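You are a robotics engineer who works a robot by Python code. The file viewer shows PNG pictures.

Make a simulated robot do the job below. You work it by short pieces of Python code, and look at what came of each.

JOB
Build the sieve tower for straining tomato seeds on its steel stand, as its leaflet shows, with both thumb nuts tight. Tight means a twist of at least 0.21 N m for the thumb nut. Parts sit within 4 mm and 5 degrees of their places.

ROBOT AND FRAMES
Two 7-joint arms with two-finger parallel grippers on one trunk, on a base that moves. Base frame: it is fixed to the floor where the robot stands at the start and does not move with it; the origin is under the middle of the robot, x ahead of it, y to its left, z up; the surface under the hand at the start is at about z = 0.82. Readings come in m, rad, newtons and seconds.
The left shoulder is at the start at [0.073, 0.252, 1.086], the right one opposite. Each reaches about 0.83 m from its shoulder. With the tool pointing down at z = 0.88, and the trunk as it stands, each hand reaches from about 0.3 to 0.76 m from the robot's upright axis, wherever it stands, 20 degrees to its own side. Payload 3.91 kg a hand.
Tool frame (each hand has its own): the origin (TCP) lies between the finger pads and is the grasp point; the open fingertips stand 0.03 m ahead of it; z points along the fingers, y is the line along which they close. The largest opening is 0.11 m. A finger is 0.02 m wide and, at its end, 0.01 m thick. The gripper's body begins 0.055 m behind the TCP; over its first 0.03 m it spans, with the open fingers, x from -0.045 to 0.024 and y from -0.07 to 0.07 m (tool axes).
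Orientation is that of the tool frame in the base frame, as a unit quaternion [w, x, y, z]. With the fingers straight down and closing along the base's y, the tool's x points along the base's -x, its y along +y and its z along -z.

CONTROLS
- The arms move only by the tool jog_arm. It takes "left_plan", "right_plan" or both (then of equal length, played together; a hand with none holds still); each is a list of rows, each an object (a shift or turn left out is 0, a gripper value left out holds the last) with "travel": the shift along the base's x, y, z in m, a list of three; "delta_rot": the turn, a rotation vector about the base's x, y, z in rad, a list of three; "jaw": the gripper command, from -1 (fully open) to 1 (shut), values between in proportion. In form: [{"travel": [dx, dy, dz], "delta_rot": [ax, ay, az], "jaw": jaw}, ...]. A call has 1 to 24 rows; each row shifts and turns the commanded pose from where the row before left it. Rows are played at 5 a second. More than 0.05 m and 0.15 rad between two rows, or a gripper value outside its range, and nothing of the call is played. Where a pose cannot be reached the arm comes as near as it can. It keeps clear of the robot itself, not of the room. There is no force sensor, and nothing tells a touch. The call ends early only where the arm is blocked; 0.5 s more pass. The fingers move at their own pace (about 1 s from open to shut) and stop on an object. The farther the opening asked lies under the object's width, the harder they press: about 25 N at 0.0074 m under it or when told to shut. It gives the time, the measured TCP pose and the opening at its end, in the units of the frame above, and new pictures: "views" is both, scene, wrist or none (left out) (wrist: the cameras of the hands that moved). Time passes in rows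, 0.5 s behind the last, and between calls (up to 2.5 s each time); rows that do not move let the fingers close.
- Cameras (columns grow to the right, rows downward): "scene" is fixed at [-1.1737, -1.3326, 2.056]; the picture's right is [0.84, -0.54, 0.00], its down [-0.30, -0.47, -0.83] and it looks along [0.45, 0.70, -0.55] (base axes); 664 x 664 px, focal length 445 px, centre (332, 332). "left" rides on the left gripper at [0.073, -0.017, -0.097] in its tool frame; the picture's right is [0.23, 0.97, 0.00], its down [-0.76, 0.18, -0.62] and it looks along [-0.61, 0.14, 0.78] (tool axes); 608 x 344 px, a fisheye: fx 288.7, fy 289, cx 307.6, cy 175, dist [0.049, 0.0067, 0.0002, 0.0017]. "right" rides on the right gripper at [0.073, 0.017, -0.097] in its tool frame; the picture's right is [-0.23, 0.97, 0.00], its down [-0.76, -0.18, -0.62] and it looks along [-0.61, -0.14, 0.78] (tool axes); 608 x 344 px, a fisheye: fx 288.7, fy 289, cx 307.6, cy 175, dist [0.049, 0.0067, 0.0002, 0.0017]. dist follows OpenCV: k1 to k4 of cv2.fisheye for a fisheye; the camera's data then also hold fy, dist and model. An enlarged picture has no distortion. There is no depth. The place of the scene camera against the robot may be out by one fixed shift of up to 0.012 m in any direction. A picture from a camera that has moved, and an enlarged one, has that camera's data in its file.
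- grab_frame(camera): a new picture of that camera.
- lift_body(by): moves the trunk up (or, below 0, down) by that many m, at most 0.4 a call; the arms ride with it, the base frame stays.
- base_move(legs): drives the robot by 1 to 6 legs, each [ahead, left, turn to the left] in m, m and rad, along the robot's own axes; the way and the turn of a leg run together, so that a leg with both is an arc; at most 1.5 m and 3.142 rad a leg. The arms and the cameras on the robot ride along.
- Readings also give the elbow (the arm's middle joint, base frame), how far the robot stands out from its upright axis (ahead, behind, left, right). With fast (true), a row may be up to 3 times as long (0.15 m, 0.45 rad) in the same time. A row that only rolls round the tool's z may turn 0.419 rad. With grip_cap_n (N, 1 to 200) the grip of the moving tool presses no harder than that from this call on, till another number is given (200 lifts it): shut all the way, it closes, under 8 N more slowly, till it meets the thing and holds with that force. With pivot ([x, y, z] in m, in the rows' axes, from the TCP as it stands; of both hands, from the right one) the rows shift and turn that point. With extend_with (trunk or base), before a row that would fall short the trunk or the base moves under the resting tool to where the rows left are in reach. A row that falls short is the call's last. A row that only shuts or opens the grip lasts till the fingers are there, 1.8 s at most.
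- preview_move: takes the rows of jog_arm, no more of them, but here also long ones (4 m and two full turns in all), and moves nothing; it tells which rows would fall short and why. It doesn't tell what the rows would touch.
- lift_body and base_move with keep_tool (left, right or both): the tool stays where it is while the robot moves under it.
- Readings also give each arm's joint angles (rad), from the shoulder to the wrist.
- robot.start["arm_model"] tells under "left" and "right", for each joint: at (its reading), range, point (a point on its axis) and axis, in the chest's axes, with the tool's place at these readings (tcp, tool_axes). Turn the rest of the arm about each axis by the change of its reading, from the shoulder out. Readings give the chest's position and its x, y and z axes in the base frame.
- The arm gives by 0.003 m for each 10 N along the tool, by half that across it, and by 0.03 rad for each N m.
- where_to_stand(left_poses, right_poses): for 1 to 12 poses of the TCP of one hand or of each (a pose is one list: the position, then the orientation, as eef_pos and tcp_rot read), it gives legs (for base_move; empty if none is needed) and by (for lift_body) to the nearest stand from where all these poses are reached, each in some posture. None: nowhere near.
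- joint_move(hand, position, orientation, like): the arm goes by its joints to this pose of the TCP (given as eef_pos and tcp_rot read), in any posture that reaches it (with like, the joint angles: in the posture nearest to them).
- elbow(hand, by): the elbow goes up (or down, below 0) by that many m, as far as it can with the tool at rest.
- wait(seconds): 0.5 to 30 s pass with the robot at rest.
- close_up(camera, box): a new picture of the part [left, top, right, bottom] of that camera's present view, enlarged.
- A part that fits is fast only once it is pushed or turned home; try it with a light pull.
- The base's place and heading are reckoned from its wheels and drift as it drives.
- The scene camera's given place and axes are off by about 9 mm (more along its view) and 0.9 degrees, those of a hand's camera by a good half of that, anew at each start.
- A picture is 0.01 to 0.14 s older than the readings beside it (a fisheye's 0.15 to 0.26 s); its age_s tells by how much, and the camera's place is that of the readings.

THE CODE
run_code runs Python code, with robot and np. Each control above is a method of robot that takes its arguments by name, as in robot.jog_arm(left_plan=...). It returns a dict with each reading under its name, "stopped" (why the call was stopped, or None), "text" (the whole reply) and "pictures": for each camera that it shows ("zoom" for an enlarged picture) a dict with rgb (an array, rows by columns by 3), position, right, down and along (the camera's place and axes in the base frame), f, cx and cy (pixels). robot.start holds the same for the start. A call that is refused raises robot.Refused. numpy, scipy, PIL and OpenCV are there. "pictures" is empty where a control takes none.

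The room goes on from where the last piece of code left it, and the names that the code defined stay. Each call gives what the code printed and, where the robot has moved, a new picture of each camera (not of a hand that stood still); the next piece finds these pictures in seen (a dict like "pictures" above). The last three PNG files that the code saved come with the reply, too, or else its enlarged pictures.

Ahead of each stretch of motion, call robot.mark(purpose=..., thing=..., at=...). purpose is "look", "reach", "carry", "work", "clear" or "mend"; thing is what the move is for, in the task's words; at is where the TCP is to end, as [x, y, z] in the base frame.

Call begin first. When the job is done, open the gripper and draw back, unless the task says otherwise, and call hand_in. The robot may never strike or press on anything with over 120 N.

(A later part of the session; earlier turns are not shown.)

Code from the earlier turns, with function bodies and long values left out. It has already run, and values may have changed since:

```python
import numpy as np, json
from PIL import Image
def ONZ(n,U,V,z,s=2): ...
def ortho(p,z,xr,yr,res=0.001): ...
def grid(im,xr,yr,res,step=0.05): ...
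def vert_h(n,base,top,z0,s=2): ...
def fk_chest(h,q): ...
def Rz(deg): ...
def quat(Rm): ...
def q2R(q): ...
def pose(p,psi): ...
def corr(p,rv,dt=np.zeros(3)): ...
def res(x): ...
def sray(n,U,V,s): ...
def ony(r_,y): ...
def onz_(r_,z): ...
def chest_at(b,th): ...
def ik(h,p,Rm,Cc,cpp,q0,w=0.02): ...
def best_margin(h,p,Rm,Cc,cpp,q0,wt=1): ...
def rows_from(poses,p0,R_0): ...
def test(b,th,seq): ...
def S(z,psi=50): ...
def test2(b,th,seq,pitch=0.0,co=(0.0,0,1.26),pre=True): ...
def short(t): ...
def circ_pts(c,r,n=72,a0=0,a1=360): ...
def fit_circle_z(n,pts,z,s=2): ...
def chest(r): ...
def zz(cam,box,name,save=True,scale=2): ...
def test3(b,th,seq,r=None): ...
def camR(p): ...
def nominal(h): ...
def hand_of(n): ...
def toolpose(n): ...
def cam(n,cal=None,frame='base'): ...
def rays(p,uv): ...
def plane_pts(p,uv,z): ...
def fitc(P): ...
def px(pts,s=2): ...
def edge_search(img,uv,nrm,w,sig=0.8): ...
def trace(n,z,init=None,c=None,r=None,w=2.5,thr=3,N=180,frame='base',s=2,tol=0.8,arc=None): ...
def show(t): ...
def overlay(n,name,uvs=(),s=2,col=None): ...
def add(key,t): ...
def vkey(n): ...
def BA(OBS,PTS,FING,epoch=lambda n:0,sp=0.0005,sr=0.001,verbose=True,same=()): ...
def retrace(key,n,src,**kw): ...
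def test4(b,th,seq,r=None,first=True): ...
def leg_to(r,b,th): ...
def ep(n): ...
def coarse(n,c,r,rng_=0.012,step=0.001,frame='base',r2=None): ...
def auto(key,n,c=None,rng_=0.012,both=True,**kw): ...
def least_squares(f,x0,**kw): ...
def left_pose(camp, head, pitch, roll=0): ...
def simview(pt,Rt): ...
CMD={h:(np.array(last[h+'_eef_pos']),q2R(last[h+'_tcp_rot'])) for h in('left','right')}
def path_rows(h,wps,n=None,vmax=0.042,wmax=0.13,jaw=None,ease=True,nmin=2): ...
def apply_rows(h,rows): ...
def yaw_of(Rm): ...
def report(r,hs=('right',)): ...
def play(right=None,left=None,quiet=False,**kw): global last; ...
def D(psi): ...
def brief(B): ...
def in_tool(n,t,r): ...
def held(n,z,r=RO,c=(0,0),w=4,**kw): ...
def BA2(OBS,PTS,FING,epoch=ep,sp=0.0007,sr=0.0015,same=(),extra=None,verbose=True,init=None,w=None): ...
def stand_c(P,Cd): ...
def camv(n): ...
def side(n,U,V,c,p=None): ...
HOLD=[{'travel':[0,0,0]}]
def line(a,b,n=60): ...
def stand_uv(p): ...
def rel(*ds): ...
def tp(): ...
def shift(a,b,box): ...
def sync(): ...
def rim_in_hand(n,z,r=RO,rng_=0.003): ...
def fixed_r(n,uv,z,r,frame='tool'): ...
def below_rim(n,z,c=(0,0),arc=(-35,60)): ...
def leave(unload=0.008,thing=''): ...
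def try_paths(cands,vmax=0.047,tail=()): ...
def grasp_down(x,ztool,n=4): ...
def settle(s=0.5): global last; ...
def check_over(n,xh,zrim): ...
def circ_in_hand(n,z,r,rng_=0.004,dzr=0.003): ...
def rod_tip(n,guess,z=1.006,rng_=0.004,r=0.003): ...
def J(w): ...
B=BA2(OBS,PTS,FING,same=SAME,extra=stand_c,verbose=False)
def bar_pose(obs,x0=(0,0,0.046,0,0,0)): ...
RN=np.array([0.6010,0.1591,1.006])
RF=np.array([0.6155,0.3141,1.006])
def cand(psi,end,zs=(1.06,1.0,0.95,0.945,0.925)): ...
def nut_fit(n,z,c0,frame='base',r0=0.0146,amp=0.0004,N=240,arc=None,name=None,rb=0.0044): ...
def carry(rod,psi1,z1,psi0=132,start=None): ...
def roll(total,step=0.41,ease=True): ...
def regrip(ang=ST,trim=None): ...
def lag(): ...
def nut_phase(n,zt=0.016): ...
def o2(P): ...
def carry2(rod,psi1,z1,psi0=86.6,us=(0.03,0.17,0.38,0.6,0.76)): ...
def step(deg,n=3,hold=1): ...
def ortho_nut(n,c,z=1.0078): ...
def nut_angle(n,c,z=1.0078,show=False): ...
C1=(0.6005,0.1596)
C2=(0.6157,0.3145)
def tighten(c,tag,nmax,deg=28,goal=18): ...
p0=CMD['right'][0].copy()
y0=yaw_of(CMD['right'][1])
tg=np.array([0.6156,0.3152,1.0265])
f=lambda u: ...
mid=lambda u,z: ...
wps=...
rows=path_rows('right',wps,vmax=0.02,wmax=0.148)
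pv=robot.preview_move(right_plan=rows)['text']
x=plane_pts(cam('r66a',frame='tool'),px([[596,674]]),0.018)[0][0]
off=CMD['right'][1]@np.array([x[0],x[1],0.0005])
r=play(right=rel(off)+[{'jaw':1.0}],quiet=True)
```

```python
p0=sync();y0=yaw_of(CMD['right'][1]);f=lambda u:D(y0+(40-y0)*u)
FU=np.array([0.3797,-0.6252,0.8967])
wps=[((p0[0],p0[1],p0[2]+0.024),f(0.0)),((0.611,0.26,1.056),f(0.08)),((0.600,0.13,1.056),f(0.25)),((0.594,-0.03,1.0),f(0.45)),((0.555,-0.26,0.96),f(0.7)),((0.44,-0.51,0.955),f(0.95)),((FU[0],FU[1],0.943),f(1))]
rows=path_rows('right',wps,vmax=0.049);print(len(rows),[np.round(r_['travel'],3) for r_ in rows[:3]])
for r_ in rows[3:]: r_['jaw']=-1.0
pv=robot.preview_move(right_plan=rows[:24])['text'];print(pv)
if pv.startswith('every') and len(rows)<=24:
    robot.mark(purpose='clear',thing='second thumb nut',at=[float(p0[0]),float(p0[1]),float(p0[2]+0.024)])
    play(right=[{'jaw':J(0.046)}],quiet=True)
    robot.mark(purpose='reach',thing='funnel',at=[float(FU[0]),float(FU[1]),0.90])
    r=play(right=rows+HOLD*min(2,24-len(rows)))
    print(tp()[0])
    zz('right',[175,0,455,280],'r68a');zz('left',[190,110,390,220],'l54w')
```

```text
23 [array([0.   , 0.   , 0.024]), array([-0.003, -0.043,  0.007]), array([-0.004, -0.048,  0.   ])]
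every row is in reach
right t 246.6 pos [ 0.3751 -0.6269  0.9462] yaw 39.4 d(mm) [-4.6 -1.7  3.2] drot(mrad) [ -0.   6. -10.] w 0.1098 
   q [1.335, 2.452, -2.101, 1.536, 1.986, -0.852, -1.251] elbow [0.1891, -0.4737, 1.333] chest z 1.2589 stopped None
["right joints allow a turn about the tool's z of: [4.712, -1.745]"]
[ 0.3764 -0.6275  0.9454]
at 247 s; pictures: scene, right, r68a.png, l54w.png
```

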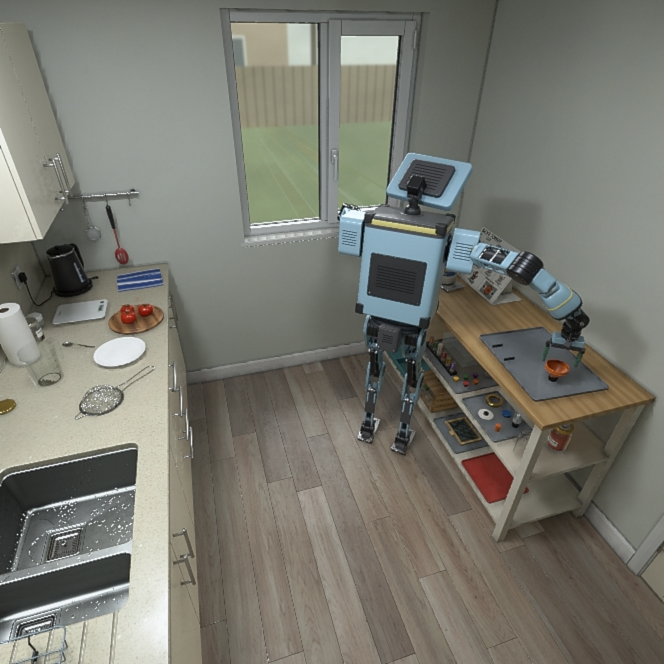

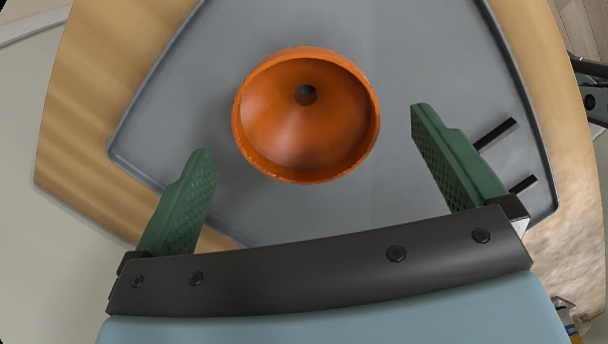

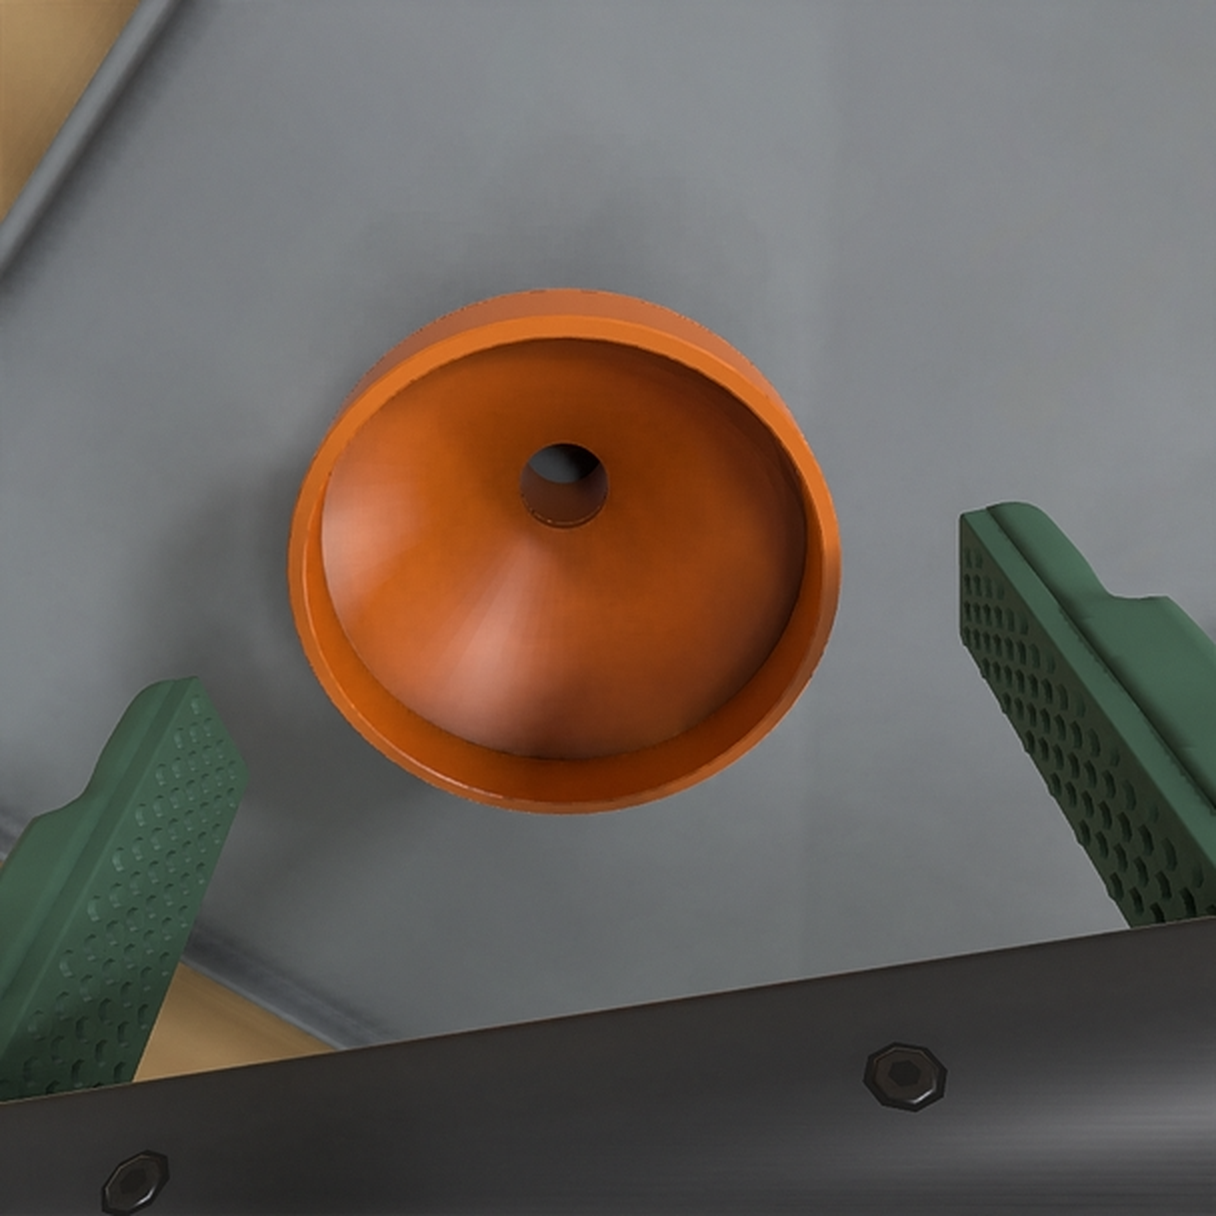

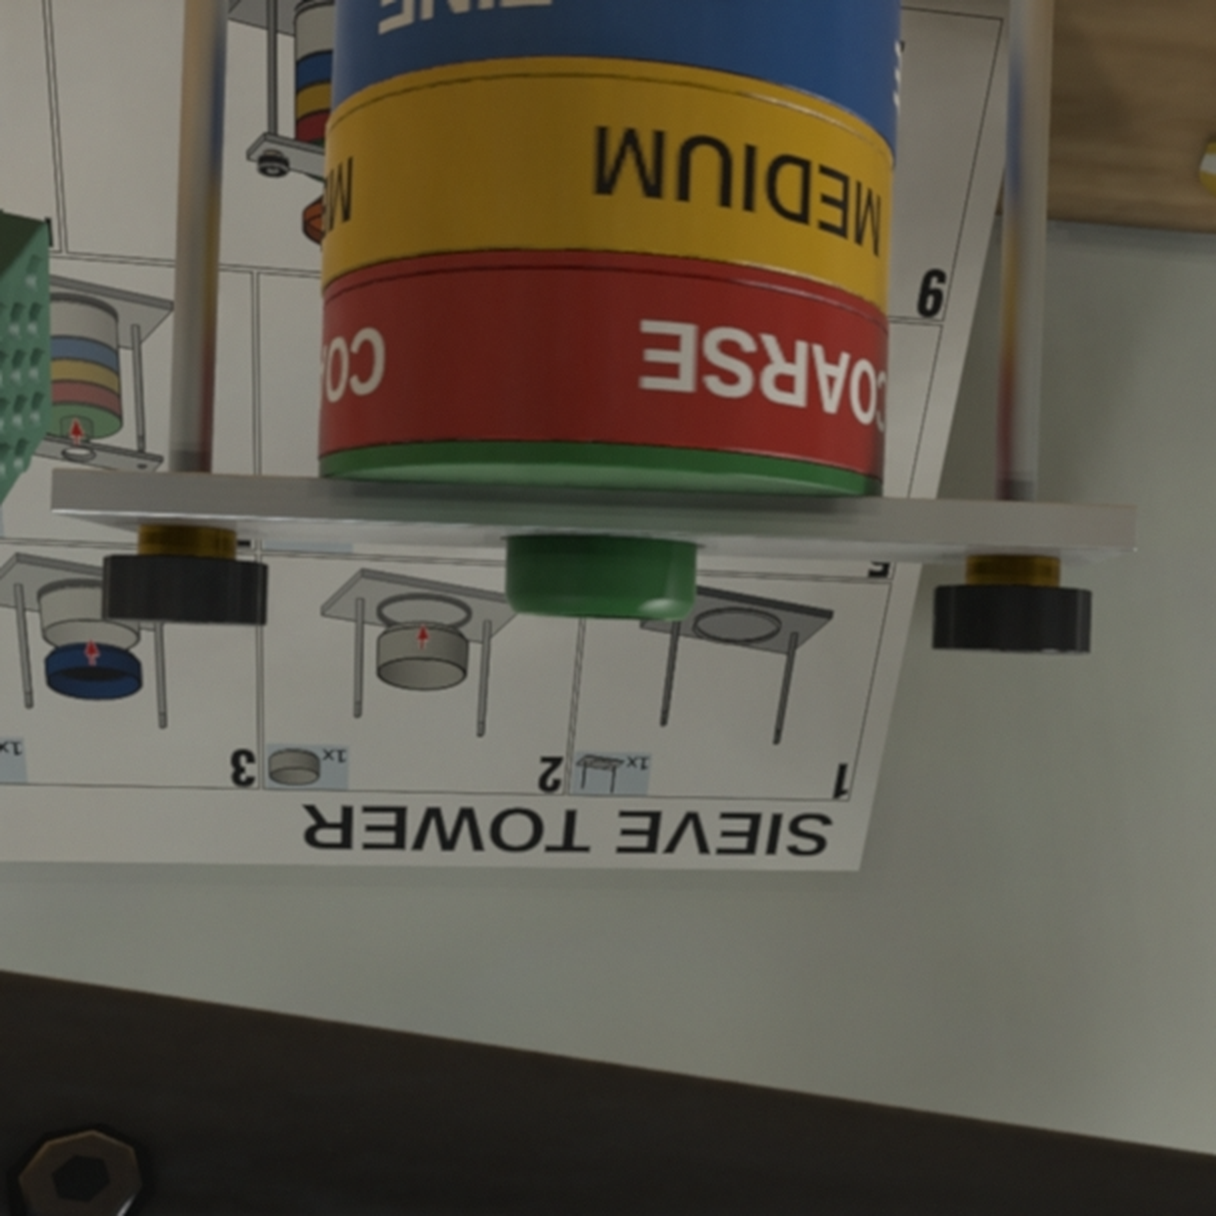

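```python
Rt,pt=toolpose('r68a');pb=cam('r68a')
pts=[[565,315],[700,345],[800,440],[841,570],[800,698],[700,785],[565,813],[430,787],[335,705],[289,570],[330,440],[430,345]]
t=trace('r68a',0.8967,init=pts,w=2.0);print({k:t[k] for k in('c','r','rms','k')},Rt.T@(t['c']-pt))
for z in (0.843,0.847,0.851):
    Q=plane_pts(pb,px([[564,443],[608,486],[564,528],[520,486]]),z)[0];print(z,fitc(Q))
Q=plane_pts(pb,px([[805,545],[565,759],[322,545],[760,685],[370,685]]),0.8857)[0];print('band foot',fitc(Q))
overlay('r68a','o1',[t['uv']])
```

```text
{'c': array([ 0.3781, -0.628 ,  0.8967]), 'r': np.float64(0.04455354729273431), 'rms': 0.26434493527914404, 'k': 173} [-0.0012 -0.0016  0.0487]
0.843 (array([ 0.3798, -0.6272]), np.float64(0.009048602533516173))
0.847 (array([ 0.3783, -0.6279]), np.float64(0.008871754204266008))
0.851 (array([ 0.3769, -0.6286]), np.float64(0.008694905875008102))
band foot (array([ 0.3779, -0.6281]), np.float64(0.04149299433974663))
at 247 s; pictures: o1.png
```

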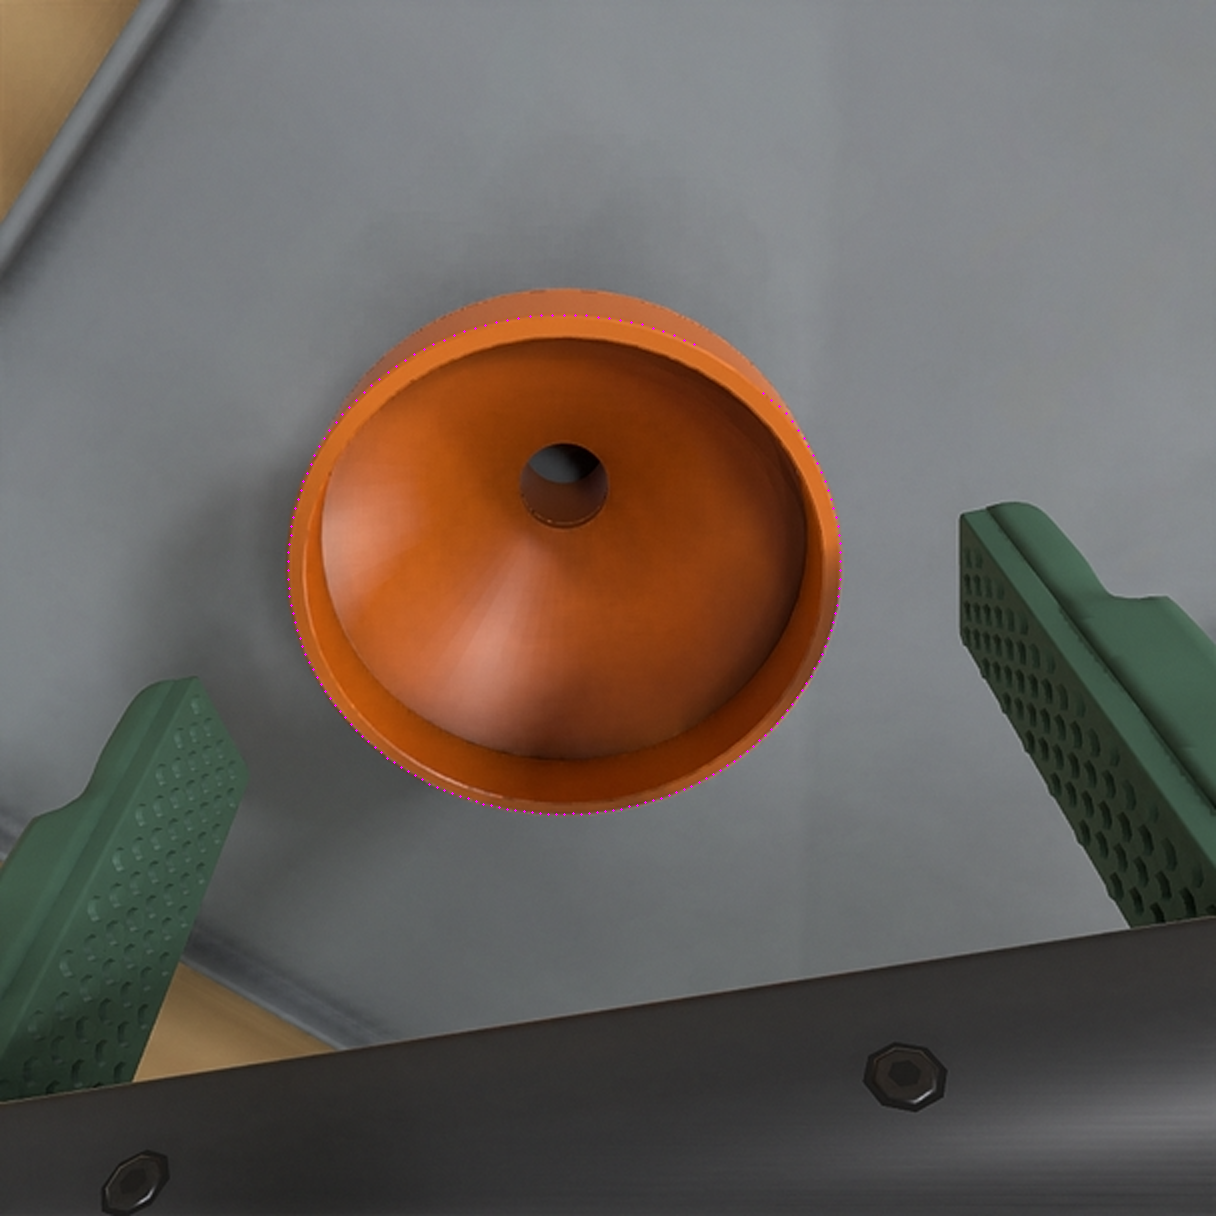

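```python
x=np.array([-0.0018,-0.0017,0.0497])
p=sync();R_=CMD['right'][1];off=R_@np.array([x[0],x[1],0]);dz=x[2]-0.002
rows=rel(off*0.7+[0,0,-0.006],off*0.3+[0,0,-0.014],[0,0,-0.016],[0,0,-(dz-0.036)*0.7],[0,0,-(dz-0.036)*0.3])
r=play(right=rows+HOLD)
zz('right',[175,0,455,280],'r69a')
x,t=rim_in_hand('r69a',0.002,0.045,rng_=0.005);overlay('r69a','r69a',[t['uv']])
```

```text
right t 248.1 pos [ 0.3795 -0.6256  0.8961] yaw 40.0 d(mm) [ 0.6  2.1 -1.6] drot(mrad) [ 1.  4. -0.] w 0.1098 
   q [1.447, 2.381, -2.231, 1.464, 1.951, -0.784, -1.25] elbow [0.2035, -0.4844, 1.2962] chest z 1.2589 stopped None
["right joints allow a turn about the tool's z of: [4.712, -1.745]"]
rim in tool [-0.0011  0.0009  0.0003] rms 0.32 161
at 248 s; pictures: scene, right, r69a.png
```

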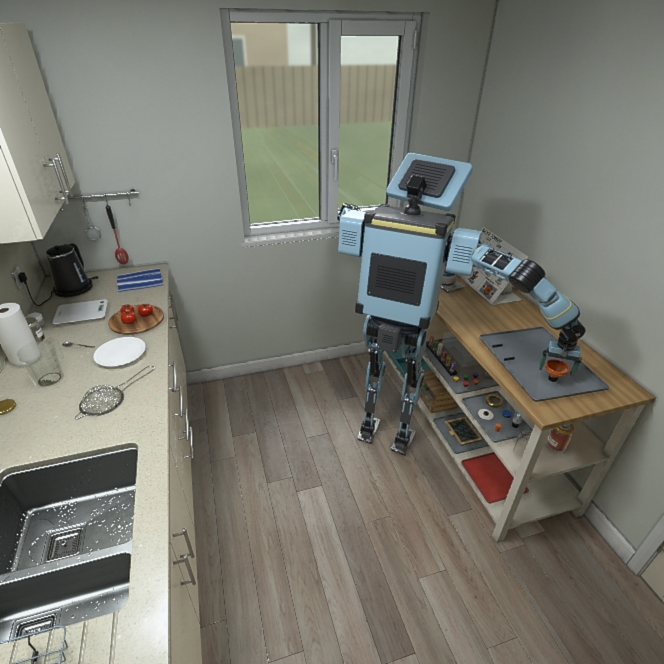

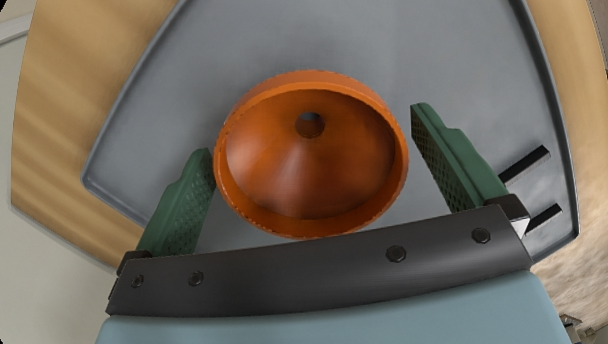

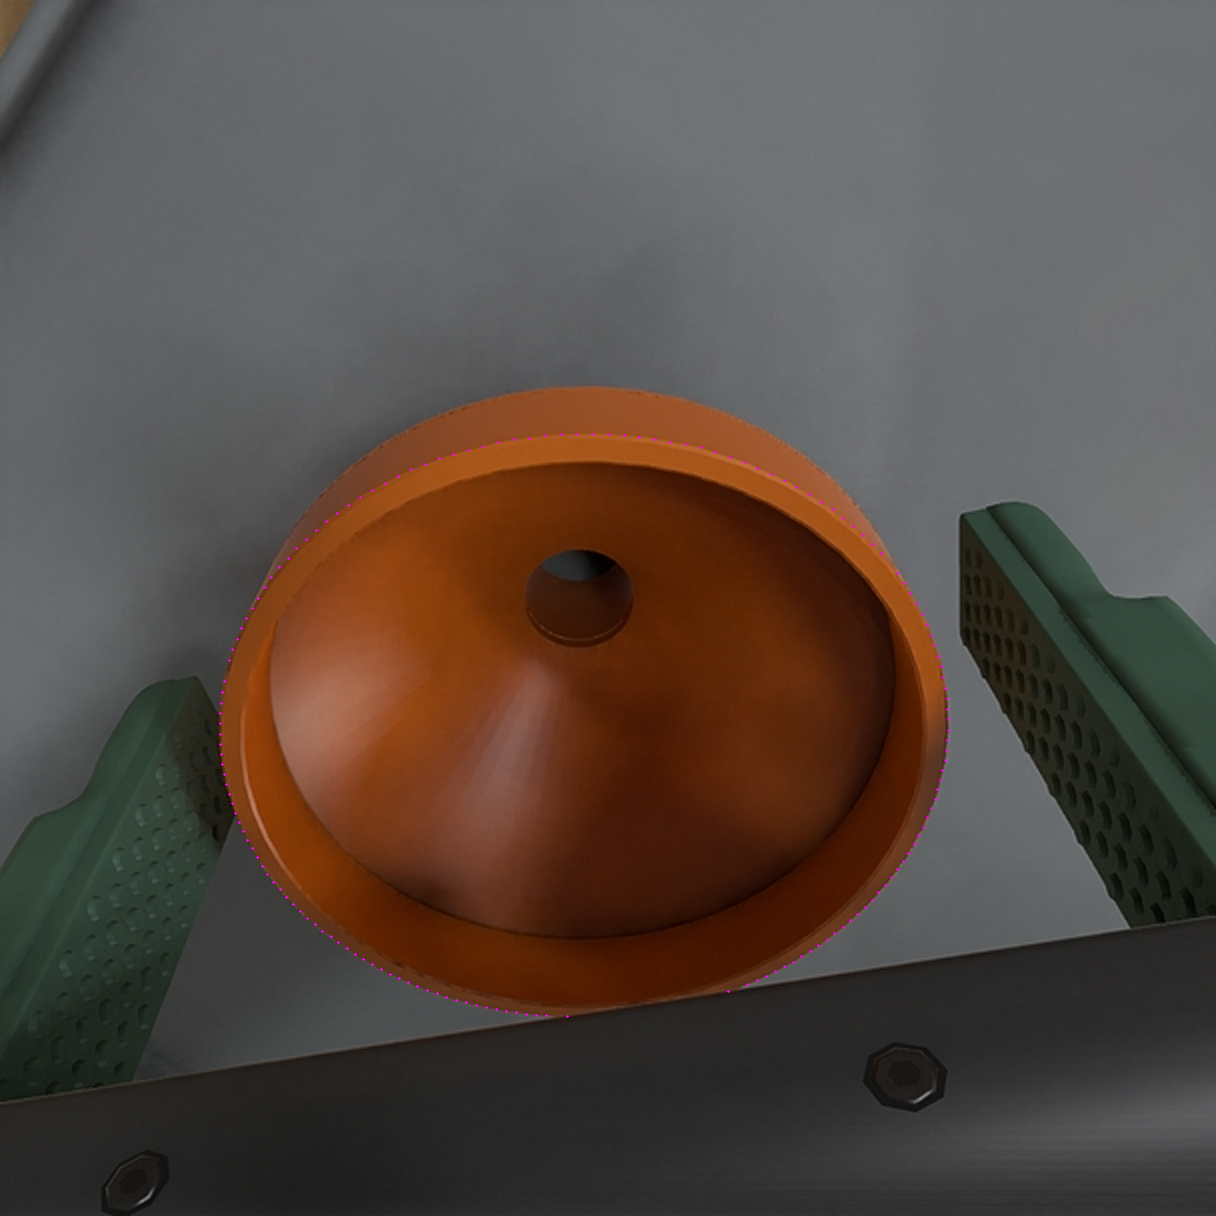

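```python
off=CMD['right'][1]@np.array([-0.0009,0.0008,0])
r=play(right=rel(off)+[{'jaw':1.0}],quiet=True);print(r['right_grip_width'])
robot.mark(purpose='carry',thing='funnel',at=[0.608,0.237,1.055])
r=play(right=rel([0,0,0.007],[0,0,0.015],[0,0,0.014]))
zz('right',[175,0,455,280],'r70a')
x,t=rim_in_hand('r70a',0.0,0.045);overlay('r70a','r70a',[t['uv']])
p=robot.close_up(camera='scene',box=[510,320,610,420])['pictures']['zoom'];Image.fromarray(p['rgb']).save('s70.png')
sync();s=CMD['right'][0]
NK=np.array([0.6078,0.237])
def fcar(z1,zs,psi=40):
    return [((s[0]+0.012,s[1]+0.025,s[2]+0.012),D(40)),((0.45,-0.49,zs[0]),D(40)),((0.555,-0.26,zs[1]),D(40)),((0.593,-0.06,zs[2]),D(psi)),((0.599,0.09,zs[3]),D(psi)),((0.605,0.18,z1+0.002),D(psi)),((NK[0],NK[1],z1),D(psi))]
for zs in [(0.95,0.955,0.995,1.085),(0.945,0.945,0.985,1.08)]:
    rows=path_rows('right',fcar(1.092,zs),vmax=0.047);print(len(rows),robot.preview_move(right_plan=rows[:24])['text'])
```

```text
0.0882
right t 250.3 pos [ 0.3806 -0.6247  0.932 ] yaw 40.0 d(mm) [ 1.6  1.8 -1.7] drot(mrad) [-1.  4. -0.] w 0.0882 
   q [1.367, 2.426, -2.131, 1.522, 1.965, -0.833, -1.241] elbow [0.1957, -0.4768, 1.3218] chest z 1.2589 stopped None
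["right joints allow a turn about the tool's z of: [4.712, -1.745]"]
rim in tool [0.0002 0.0002 0.0002] rms 0.40 160
22 every row is in reach
22 every row is in reach
at 250 s; pictures: scene, right, r70a.png, s70.png
```

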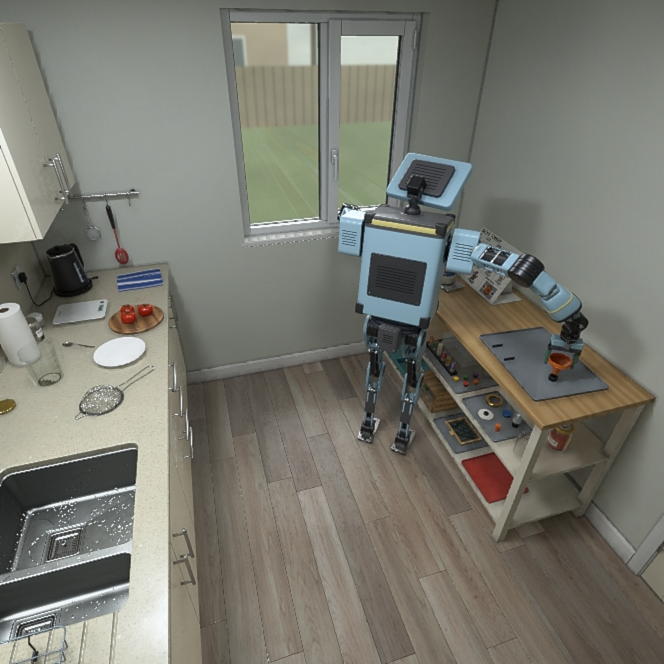

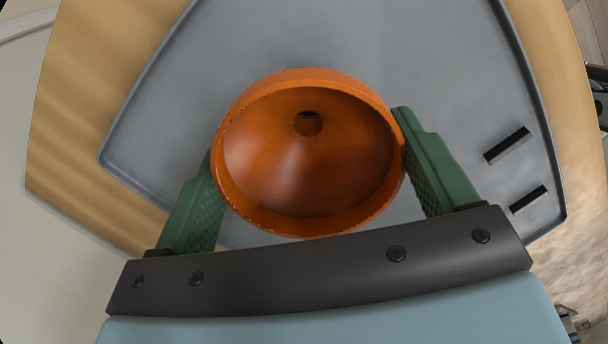

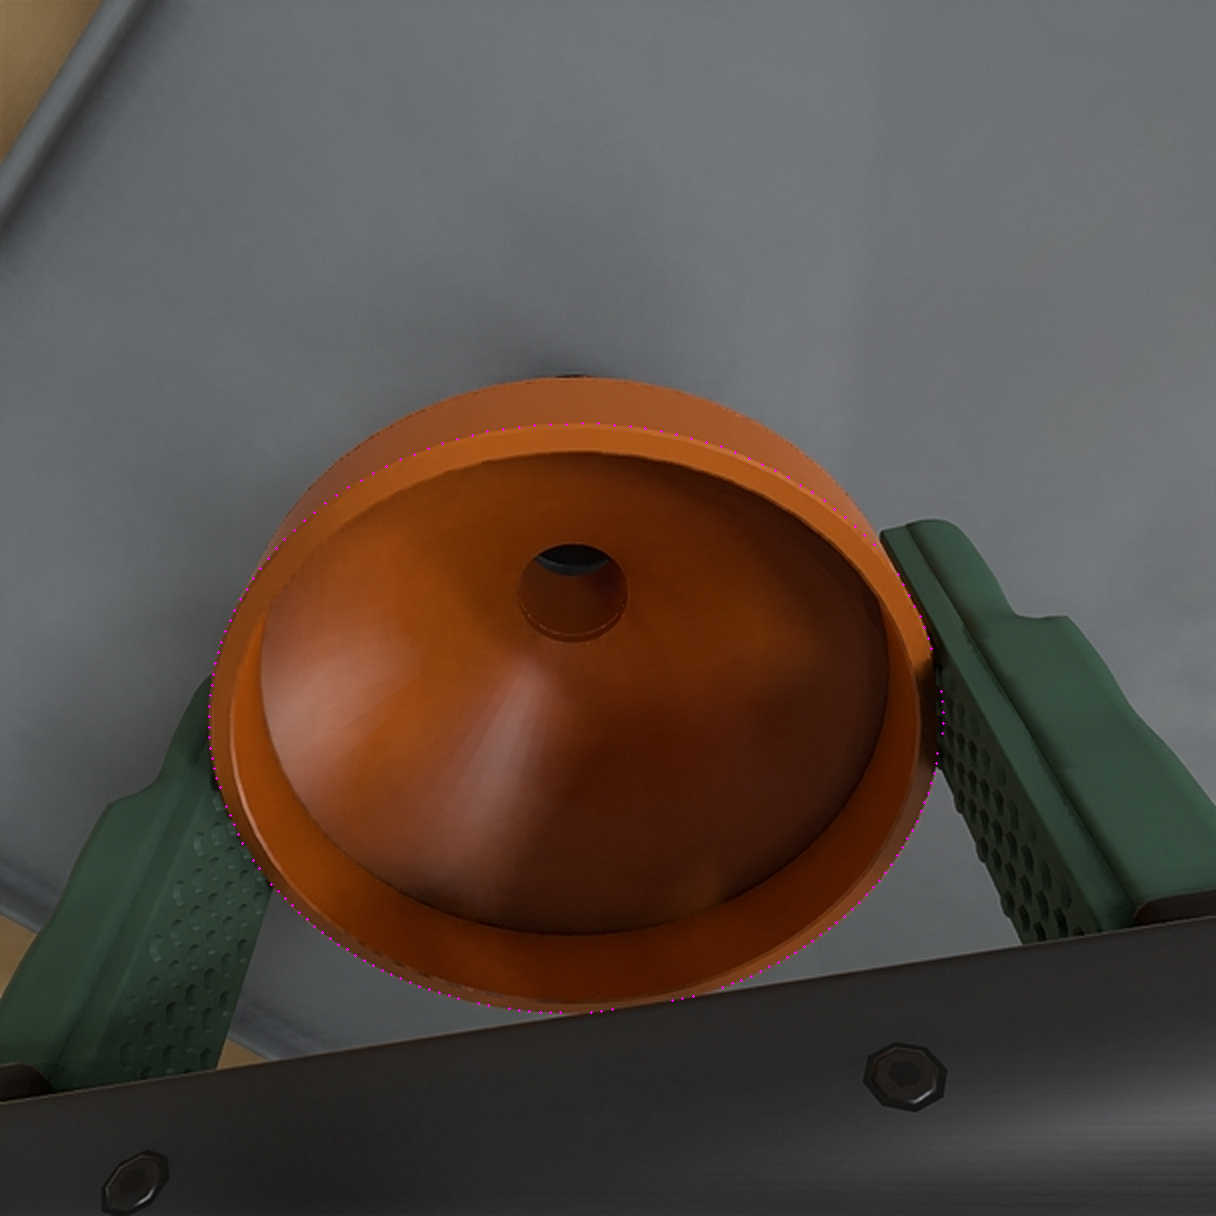

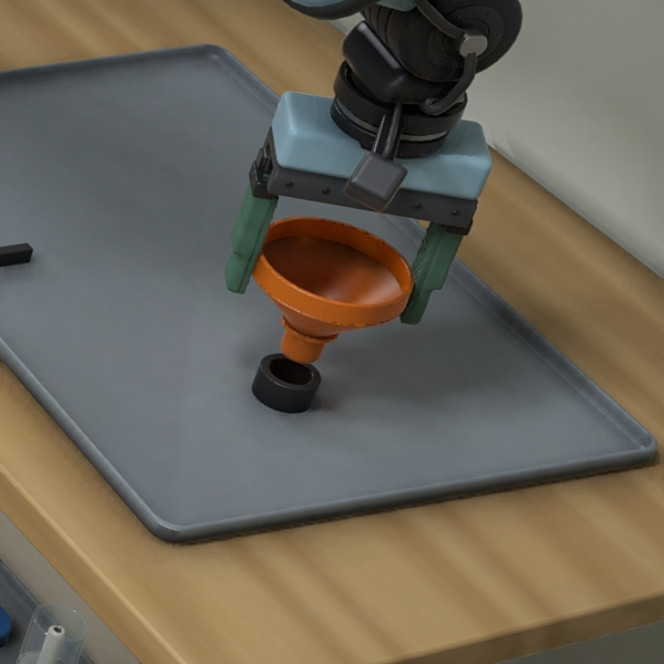

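```python
rows=path_rows('right',fcar(1.093,(0.95,0.955,0.995,1.087)),vmax=0.047)
pv=robot.preview_move(right_plan=rows)['text'];print(len(rows),pv)
if pv.startswith('every'):
    robot.mark(purpose='carry',thing='funnel',at=[0.608,0.237,1.055])
    r=play(right=rows+HOLD*min(2,24-len(rows)))
    print(tp()[0])
    zz('right',[130,0,480,290],'r71a');zz('left',[235,125,345,235],'l55b')
```

```text
22 every row is in reach
right t 255.5 pos [0.6079 0.2375 1.0948] yaw 39.9 d(mm) [0.1 0.5 1.8] drot(mrad) [ 4.  1. -2.] w 0.0882 
   q [1.576, 0.393, -1.272, 1.382, 1.401, -1.785, 0.846] elbow [0.5744, -0.0626, 1.2231] chest z 1.2589 stopped None
["right joints allow a turn about the tool's z of: [2.094, -3.84]"]
[0.6088 0.2372 1.0936]
at 256 s; pictures: scene, right, r71a.png, l55b.png
```

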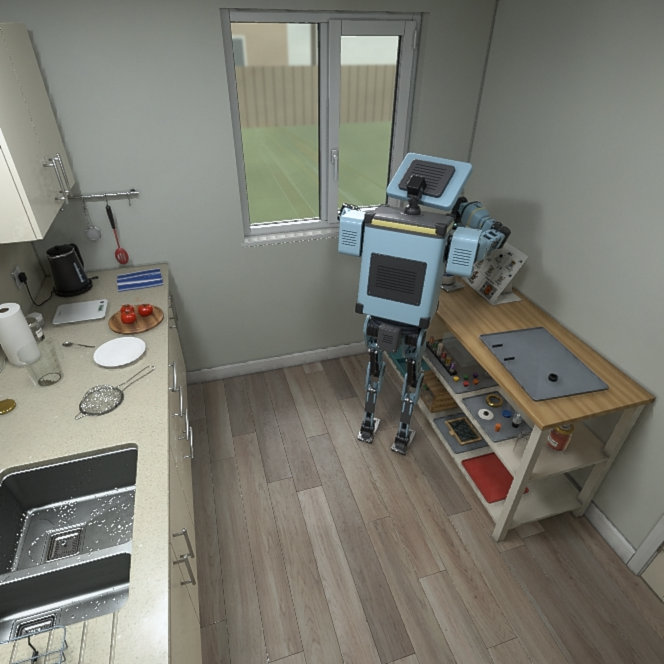

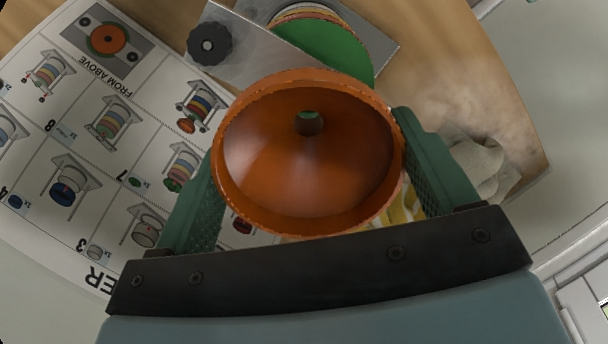

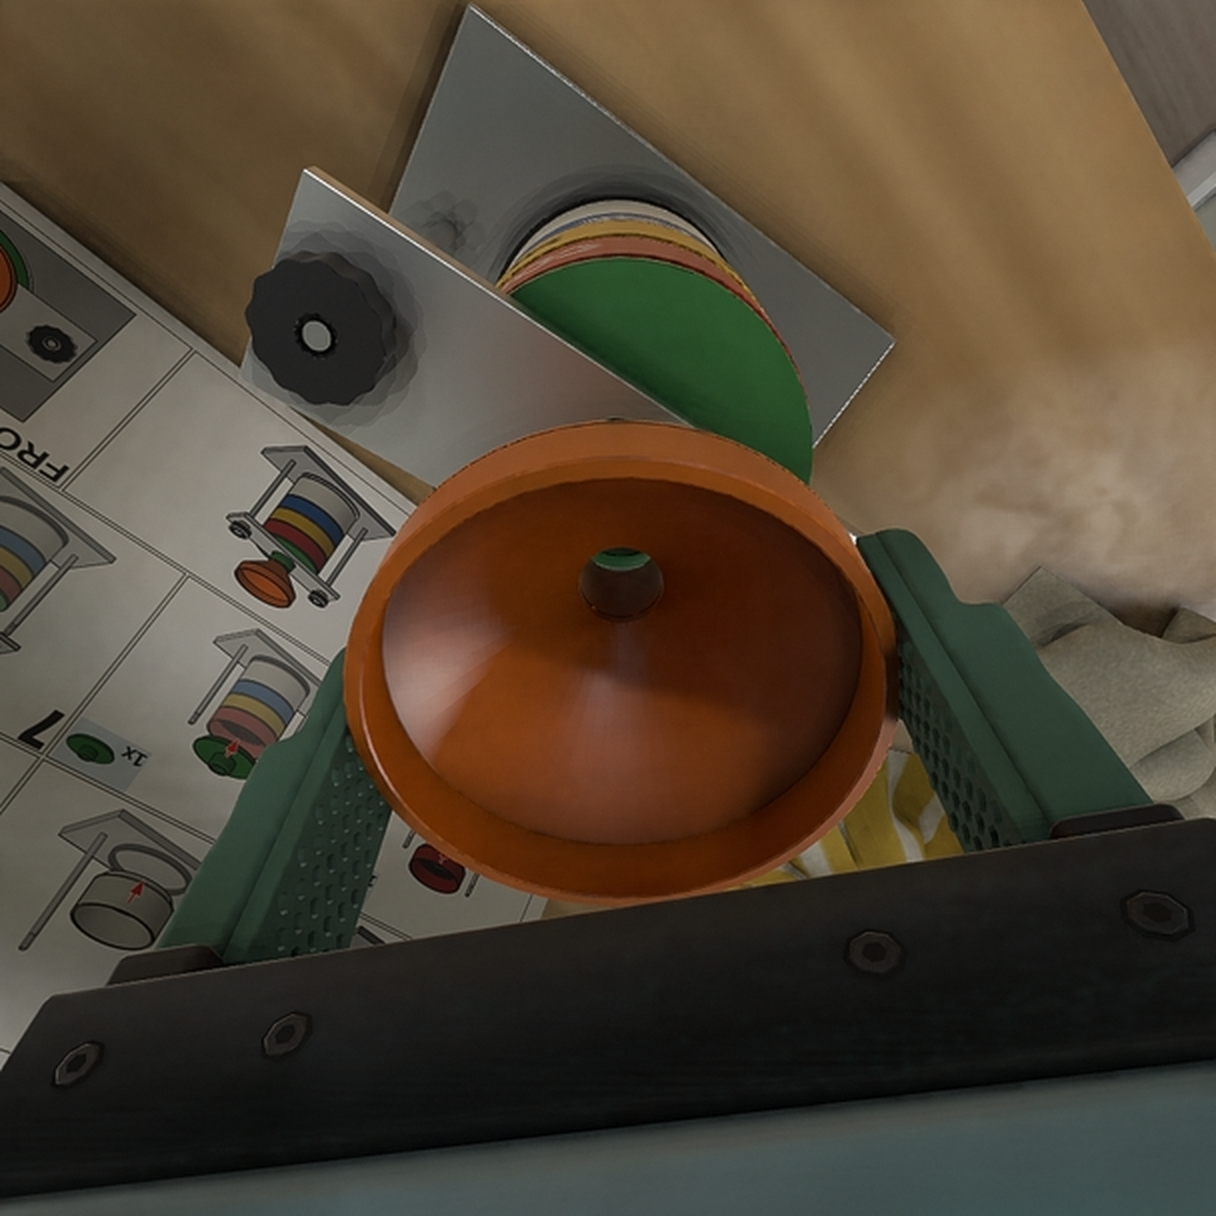

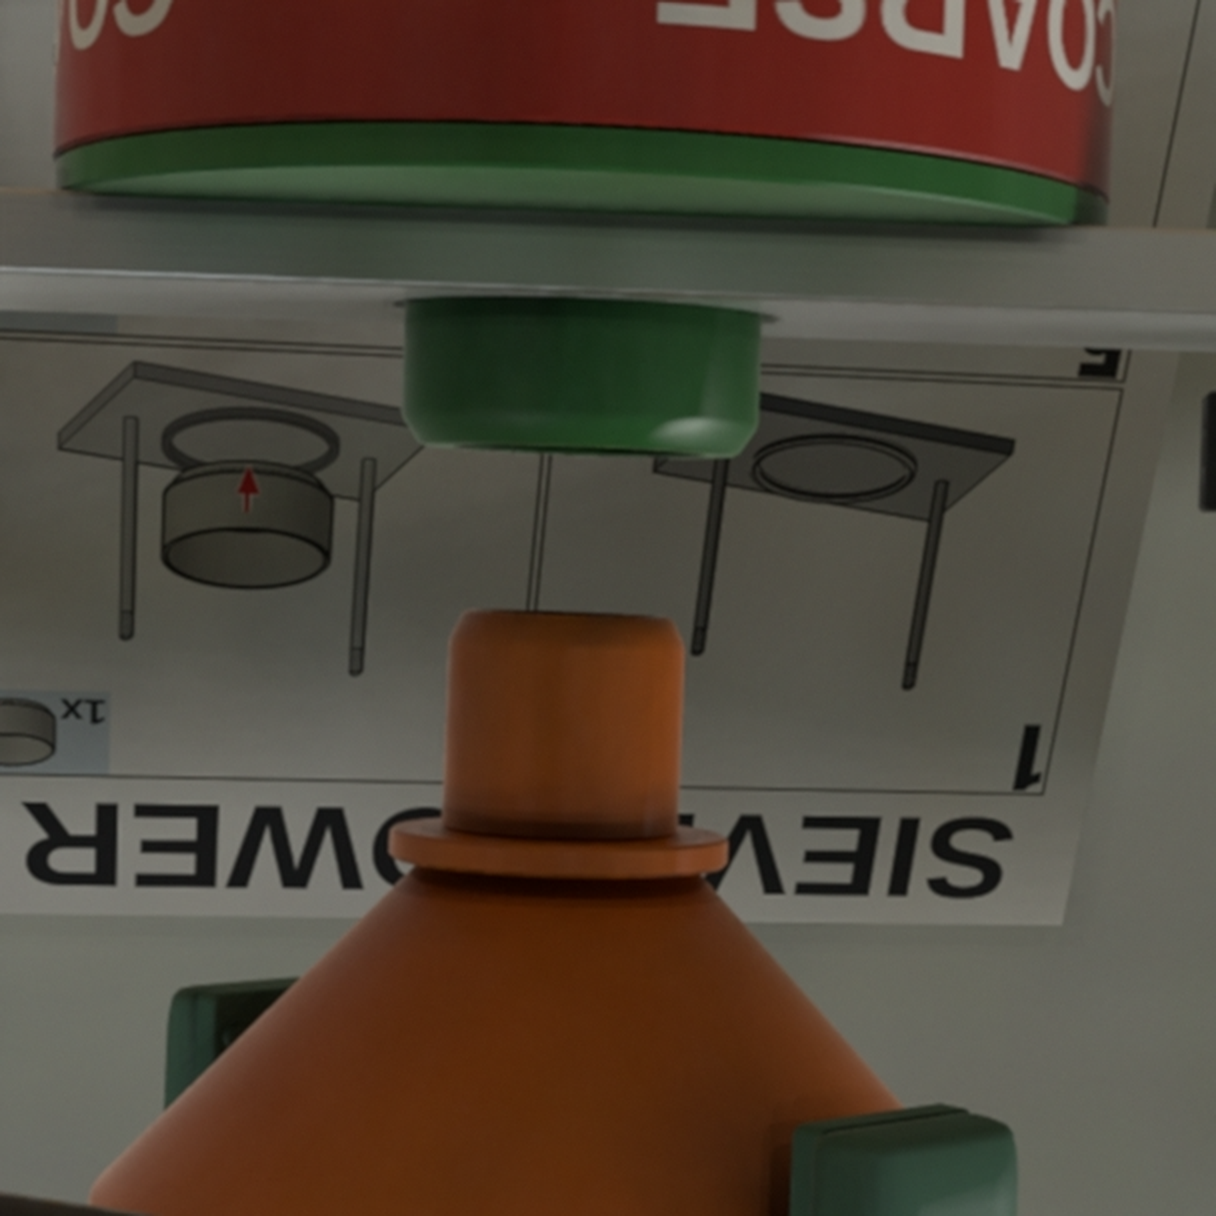

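```python
for nm,(U,V) in dict(neckbase=(583.5,315),neck=(581.5,400),necktop=(580,451),tip=(567.5,614),spout=(566,660),spouttop=(561.5,815),flange=(559,835),lid=(583,172)).items():
    print(nm,(side('l55b',U,V,NK)*1000).round(1))
Rt,pt=toolpose('r71a');print(pt,Rt[:,2]);pb=cam('r71a')
print(B['circ'])
rod=plane_pts(pb,px([[316,336]]),1.006)[0][0];print('near rod',rod,'-> centre',rod[:2]+(RF-RN)[:2]/2)
x,t=rim_in_hand('r71a',0.0,0.045)
pc=cam('r71a',frame='tool')
Q=plane_pts(pc,px([[621,547],[664,584],[621,621],[579,584]]),0.049)[0];print('throat',fitc(Q))
pts=[[515,294],[560,268],[620,257],[690,272],[750,310],[795,380],[812,460]]
Q=plane_pts(pb,px(pts),0.9815)[0];print('lid',fitc(Q))
```

```text
neckbase [  2.  990.8]
neck [  2.1 999.4]
necktop [   2.1 1004.6]
tip [   1.4 1021.1]
spout [   1.4 1025.7]
spouttop [   1.5 1041.4]
flange [   1.3 1043.4]
lid [  1.5 976.4]
[0.6088 0.2372 1.0936] [-0.0026  0.0032 -1.    ]
{'blu_o': array([ 0.4668, -0.3559,  0.8606,  0.0524]), 'fun_i': array([ 0.3798, -0.6252,  0.8966,  0.0419]), 'fun_o': array([ 0.3798, -0.6253,  0.8966,  0.0449]), 'neck_i': array([ 0.4207, -0.4966,  0.8571,  0.0125]), 'panH': array([0.6057, 0.2333, 0.9052, 0.0523]), 'pan_o': array([ 0.5439, -0.5468,  0.8785,  0.0524]), 'red_o': array([ 0.5859, -0.4074,  0.8606,  0.0524]), 'yel_o': array([ 0.4909, -0.6705,  0.8606,  0.0523])}
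near rod [0.602  0.1598 1.006 ] -> centre [0.6093 0.2373]
rim in tool [0.0002 0.0002 0.0002] rms 0.32 131
throat (array([0.0003, 0.0002]), np.float64(0.008905567270083603))
lid (array([0.6082, 0.2378]), np.float64(0.051829304271411344))
at 256 s; pictures: none, as the robot has not moved
```

```python
p=sync()
r=play(right=rel([0,0.0005,-0.006],[0,0,-0.0075])+HOLD*2)
zz('right',[130,0,480,290],'r72a');zz('left',[250,135,330,215],'l56b')
Rt,pt=toolpose('r72a');print(pt,Rt[:,2],pt+0.072*Rt[:,2])
```

```text
right t 256.4 pos [0.6079 0.2386 1.0815] yaw 39.9 d(mm) [-0.9  0.9  1.4] drot(mrad) [ 2.  1. -2.] w 0.0882 
   q [1.555, 0.396, -1.281, 1.384, 1.386, -1.766, 0.845] elbow [0.5669, -0.0609, 1.2173] chest z 1.2589 stopped None
["right joints allow a turn about the tool's z of: [2.094, -3.84]"]
[0.6087 0.2363 1.0802] [-0.0014  0.0014 -1.    ] [0.6086 0.2364 1.0082]
at 256 s; pictures: scene, right, r72a.png, l56b.png
```

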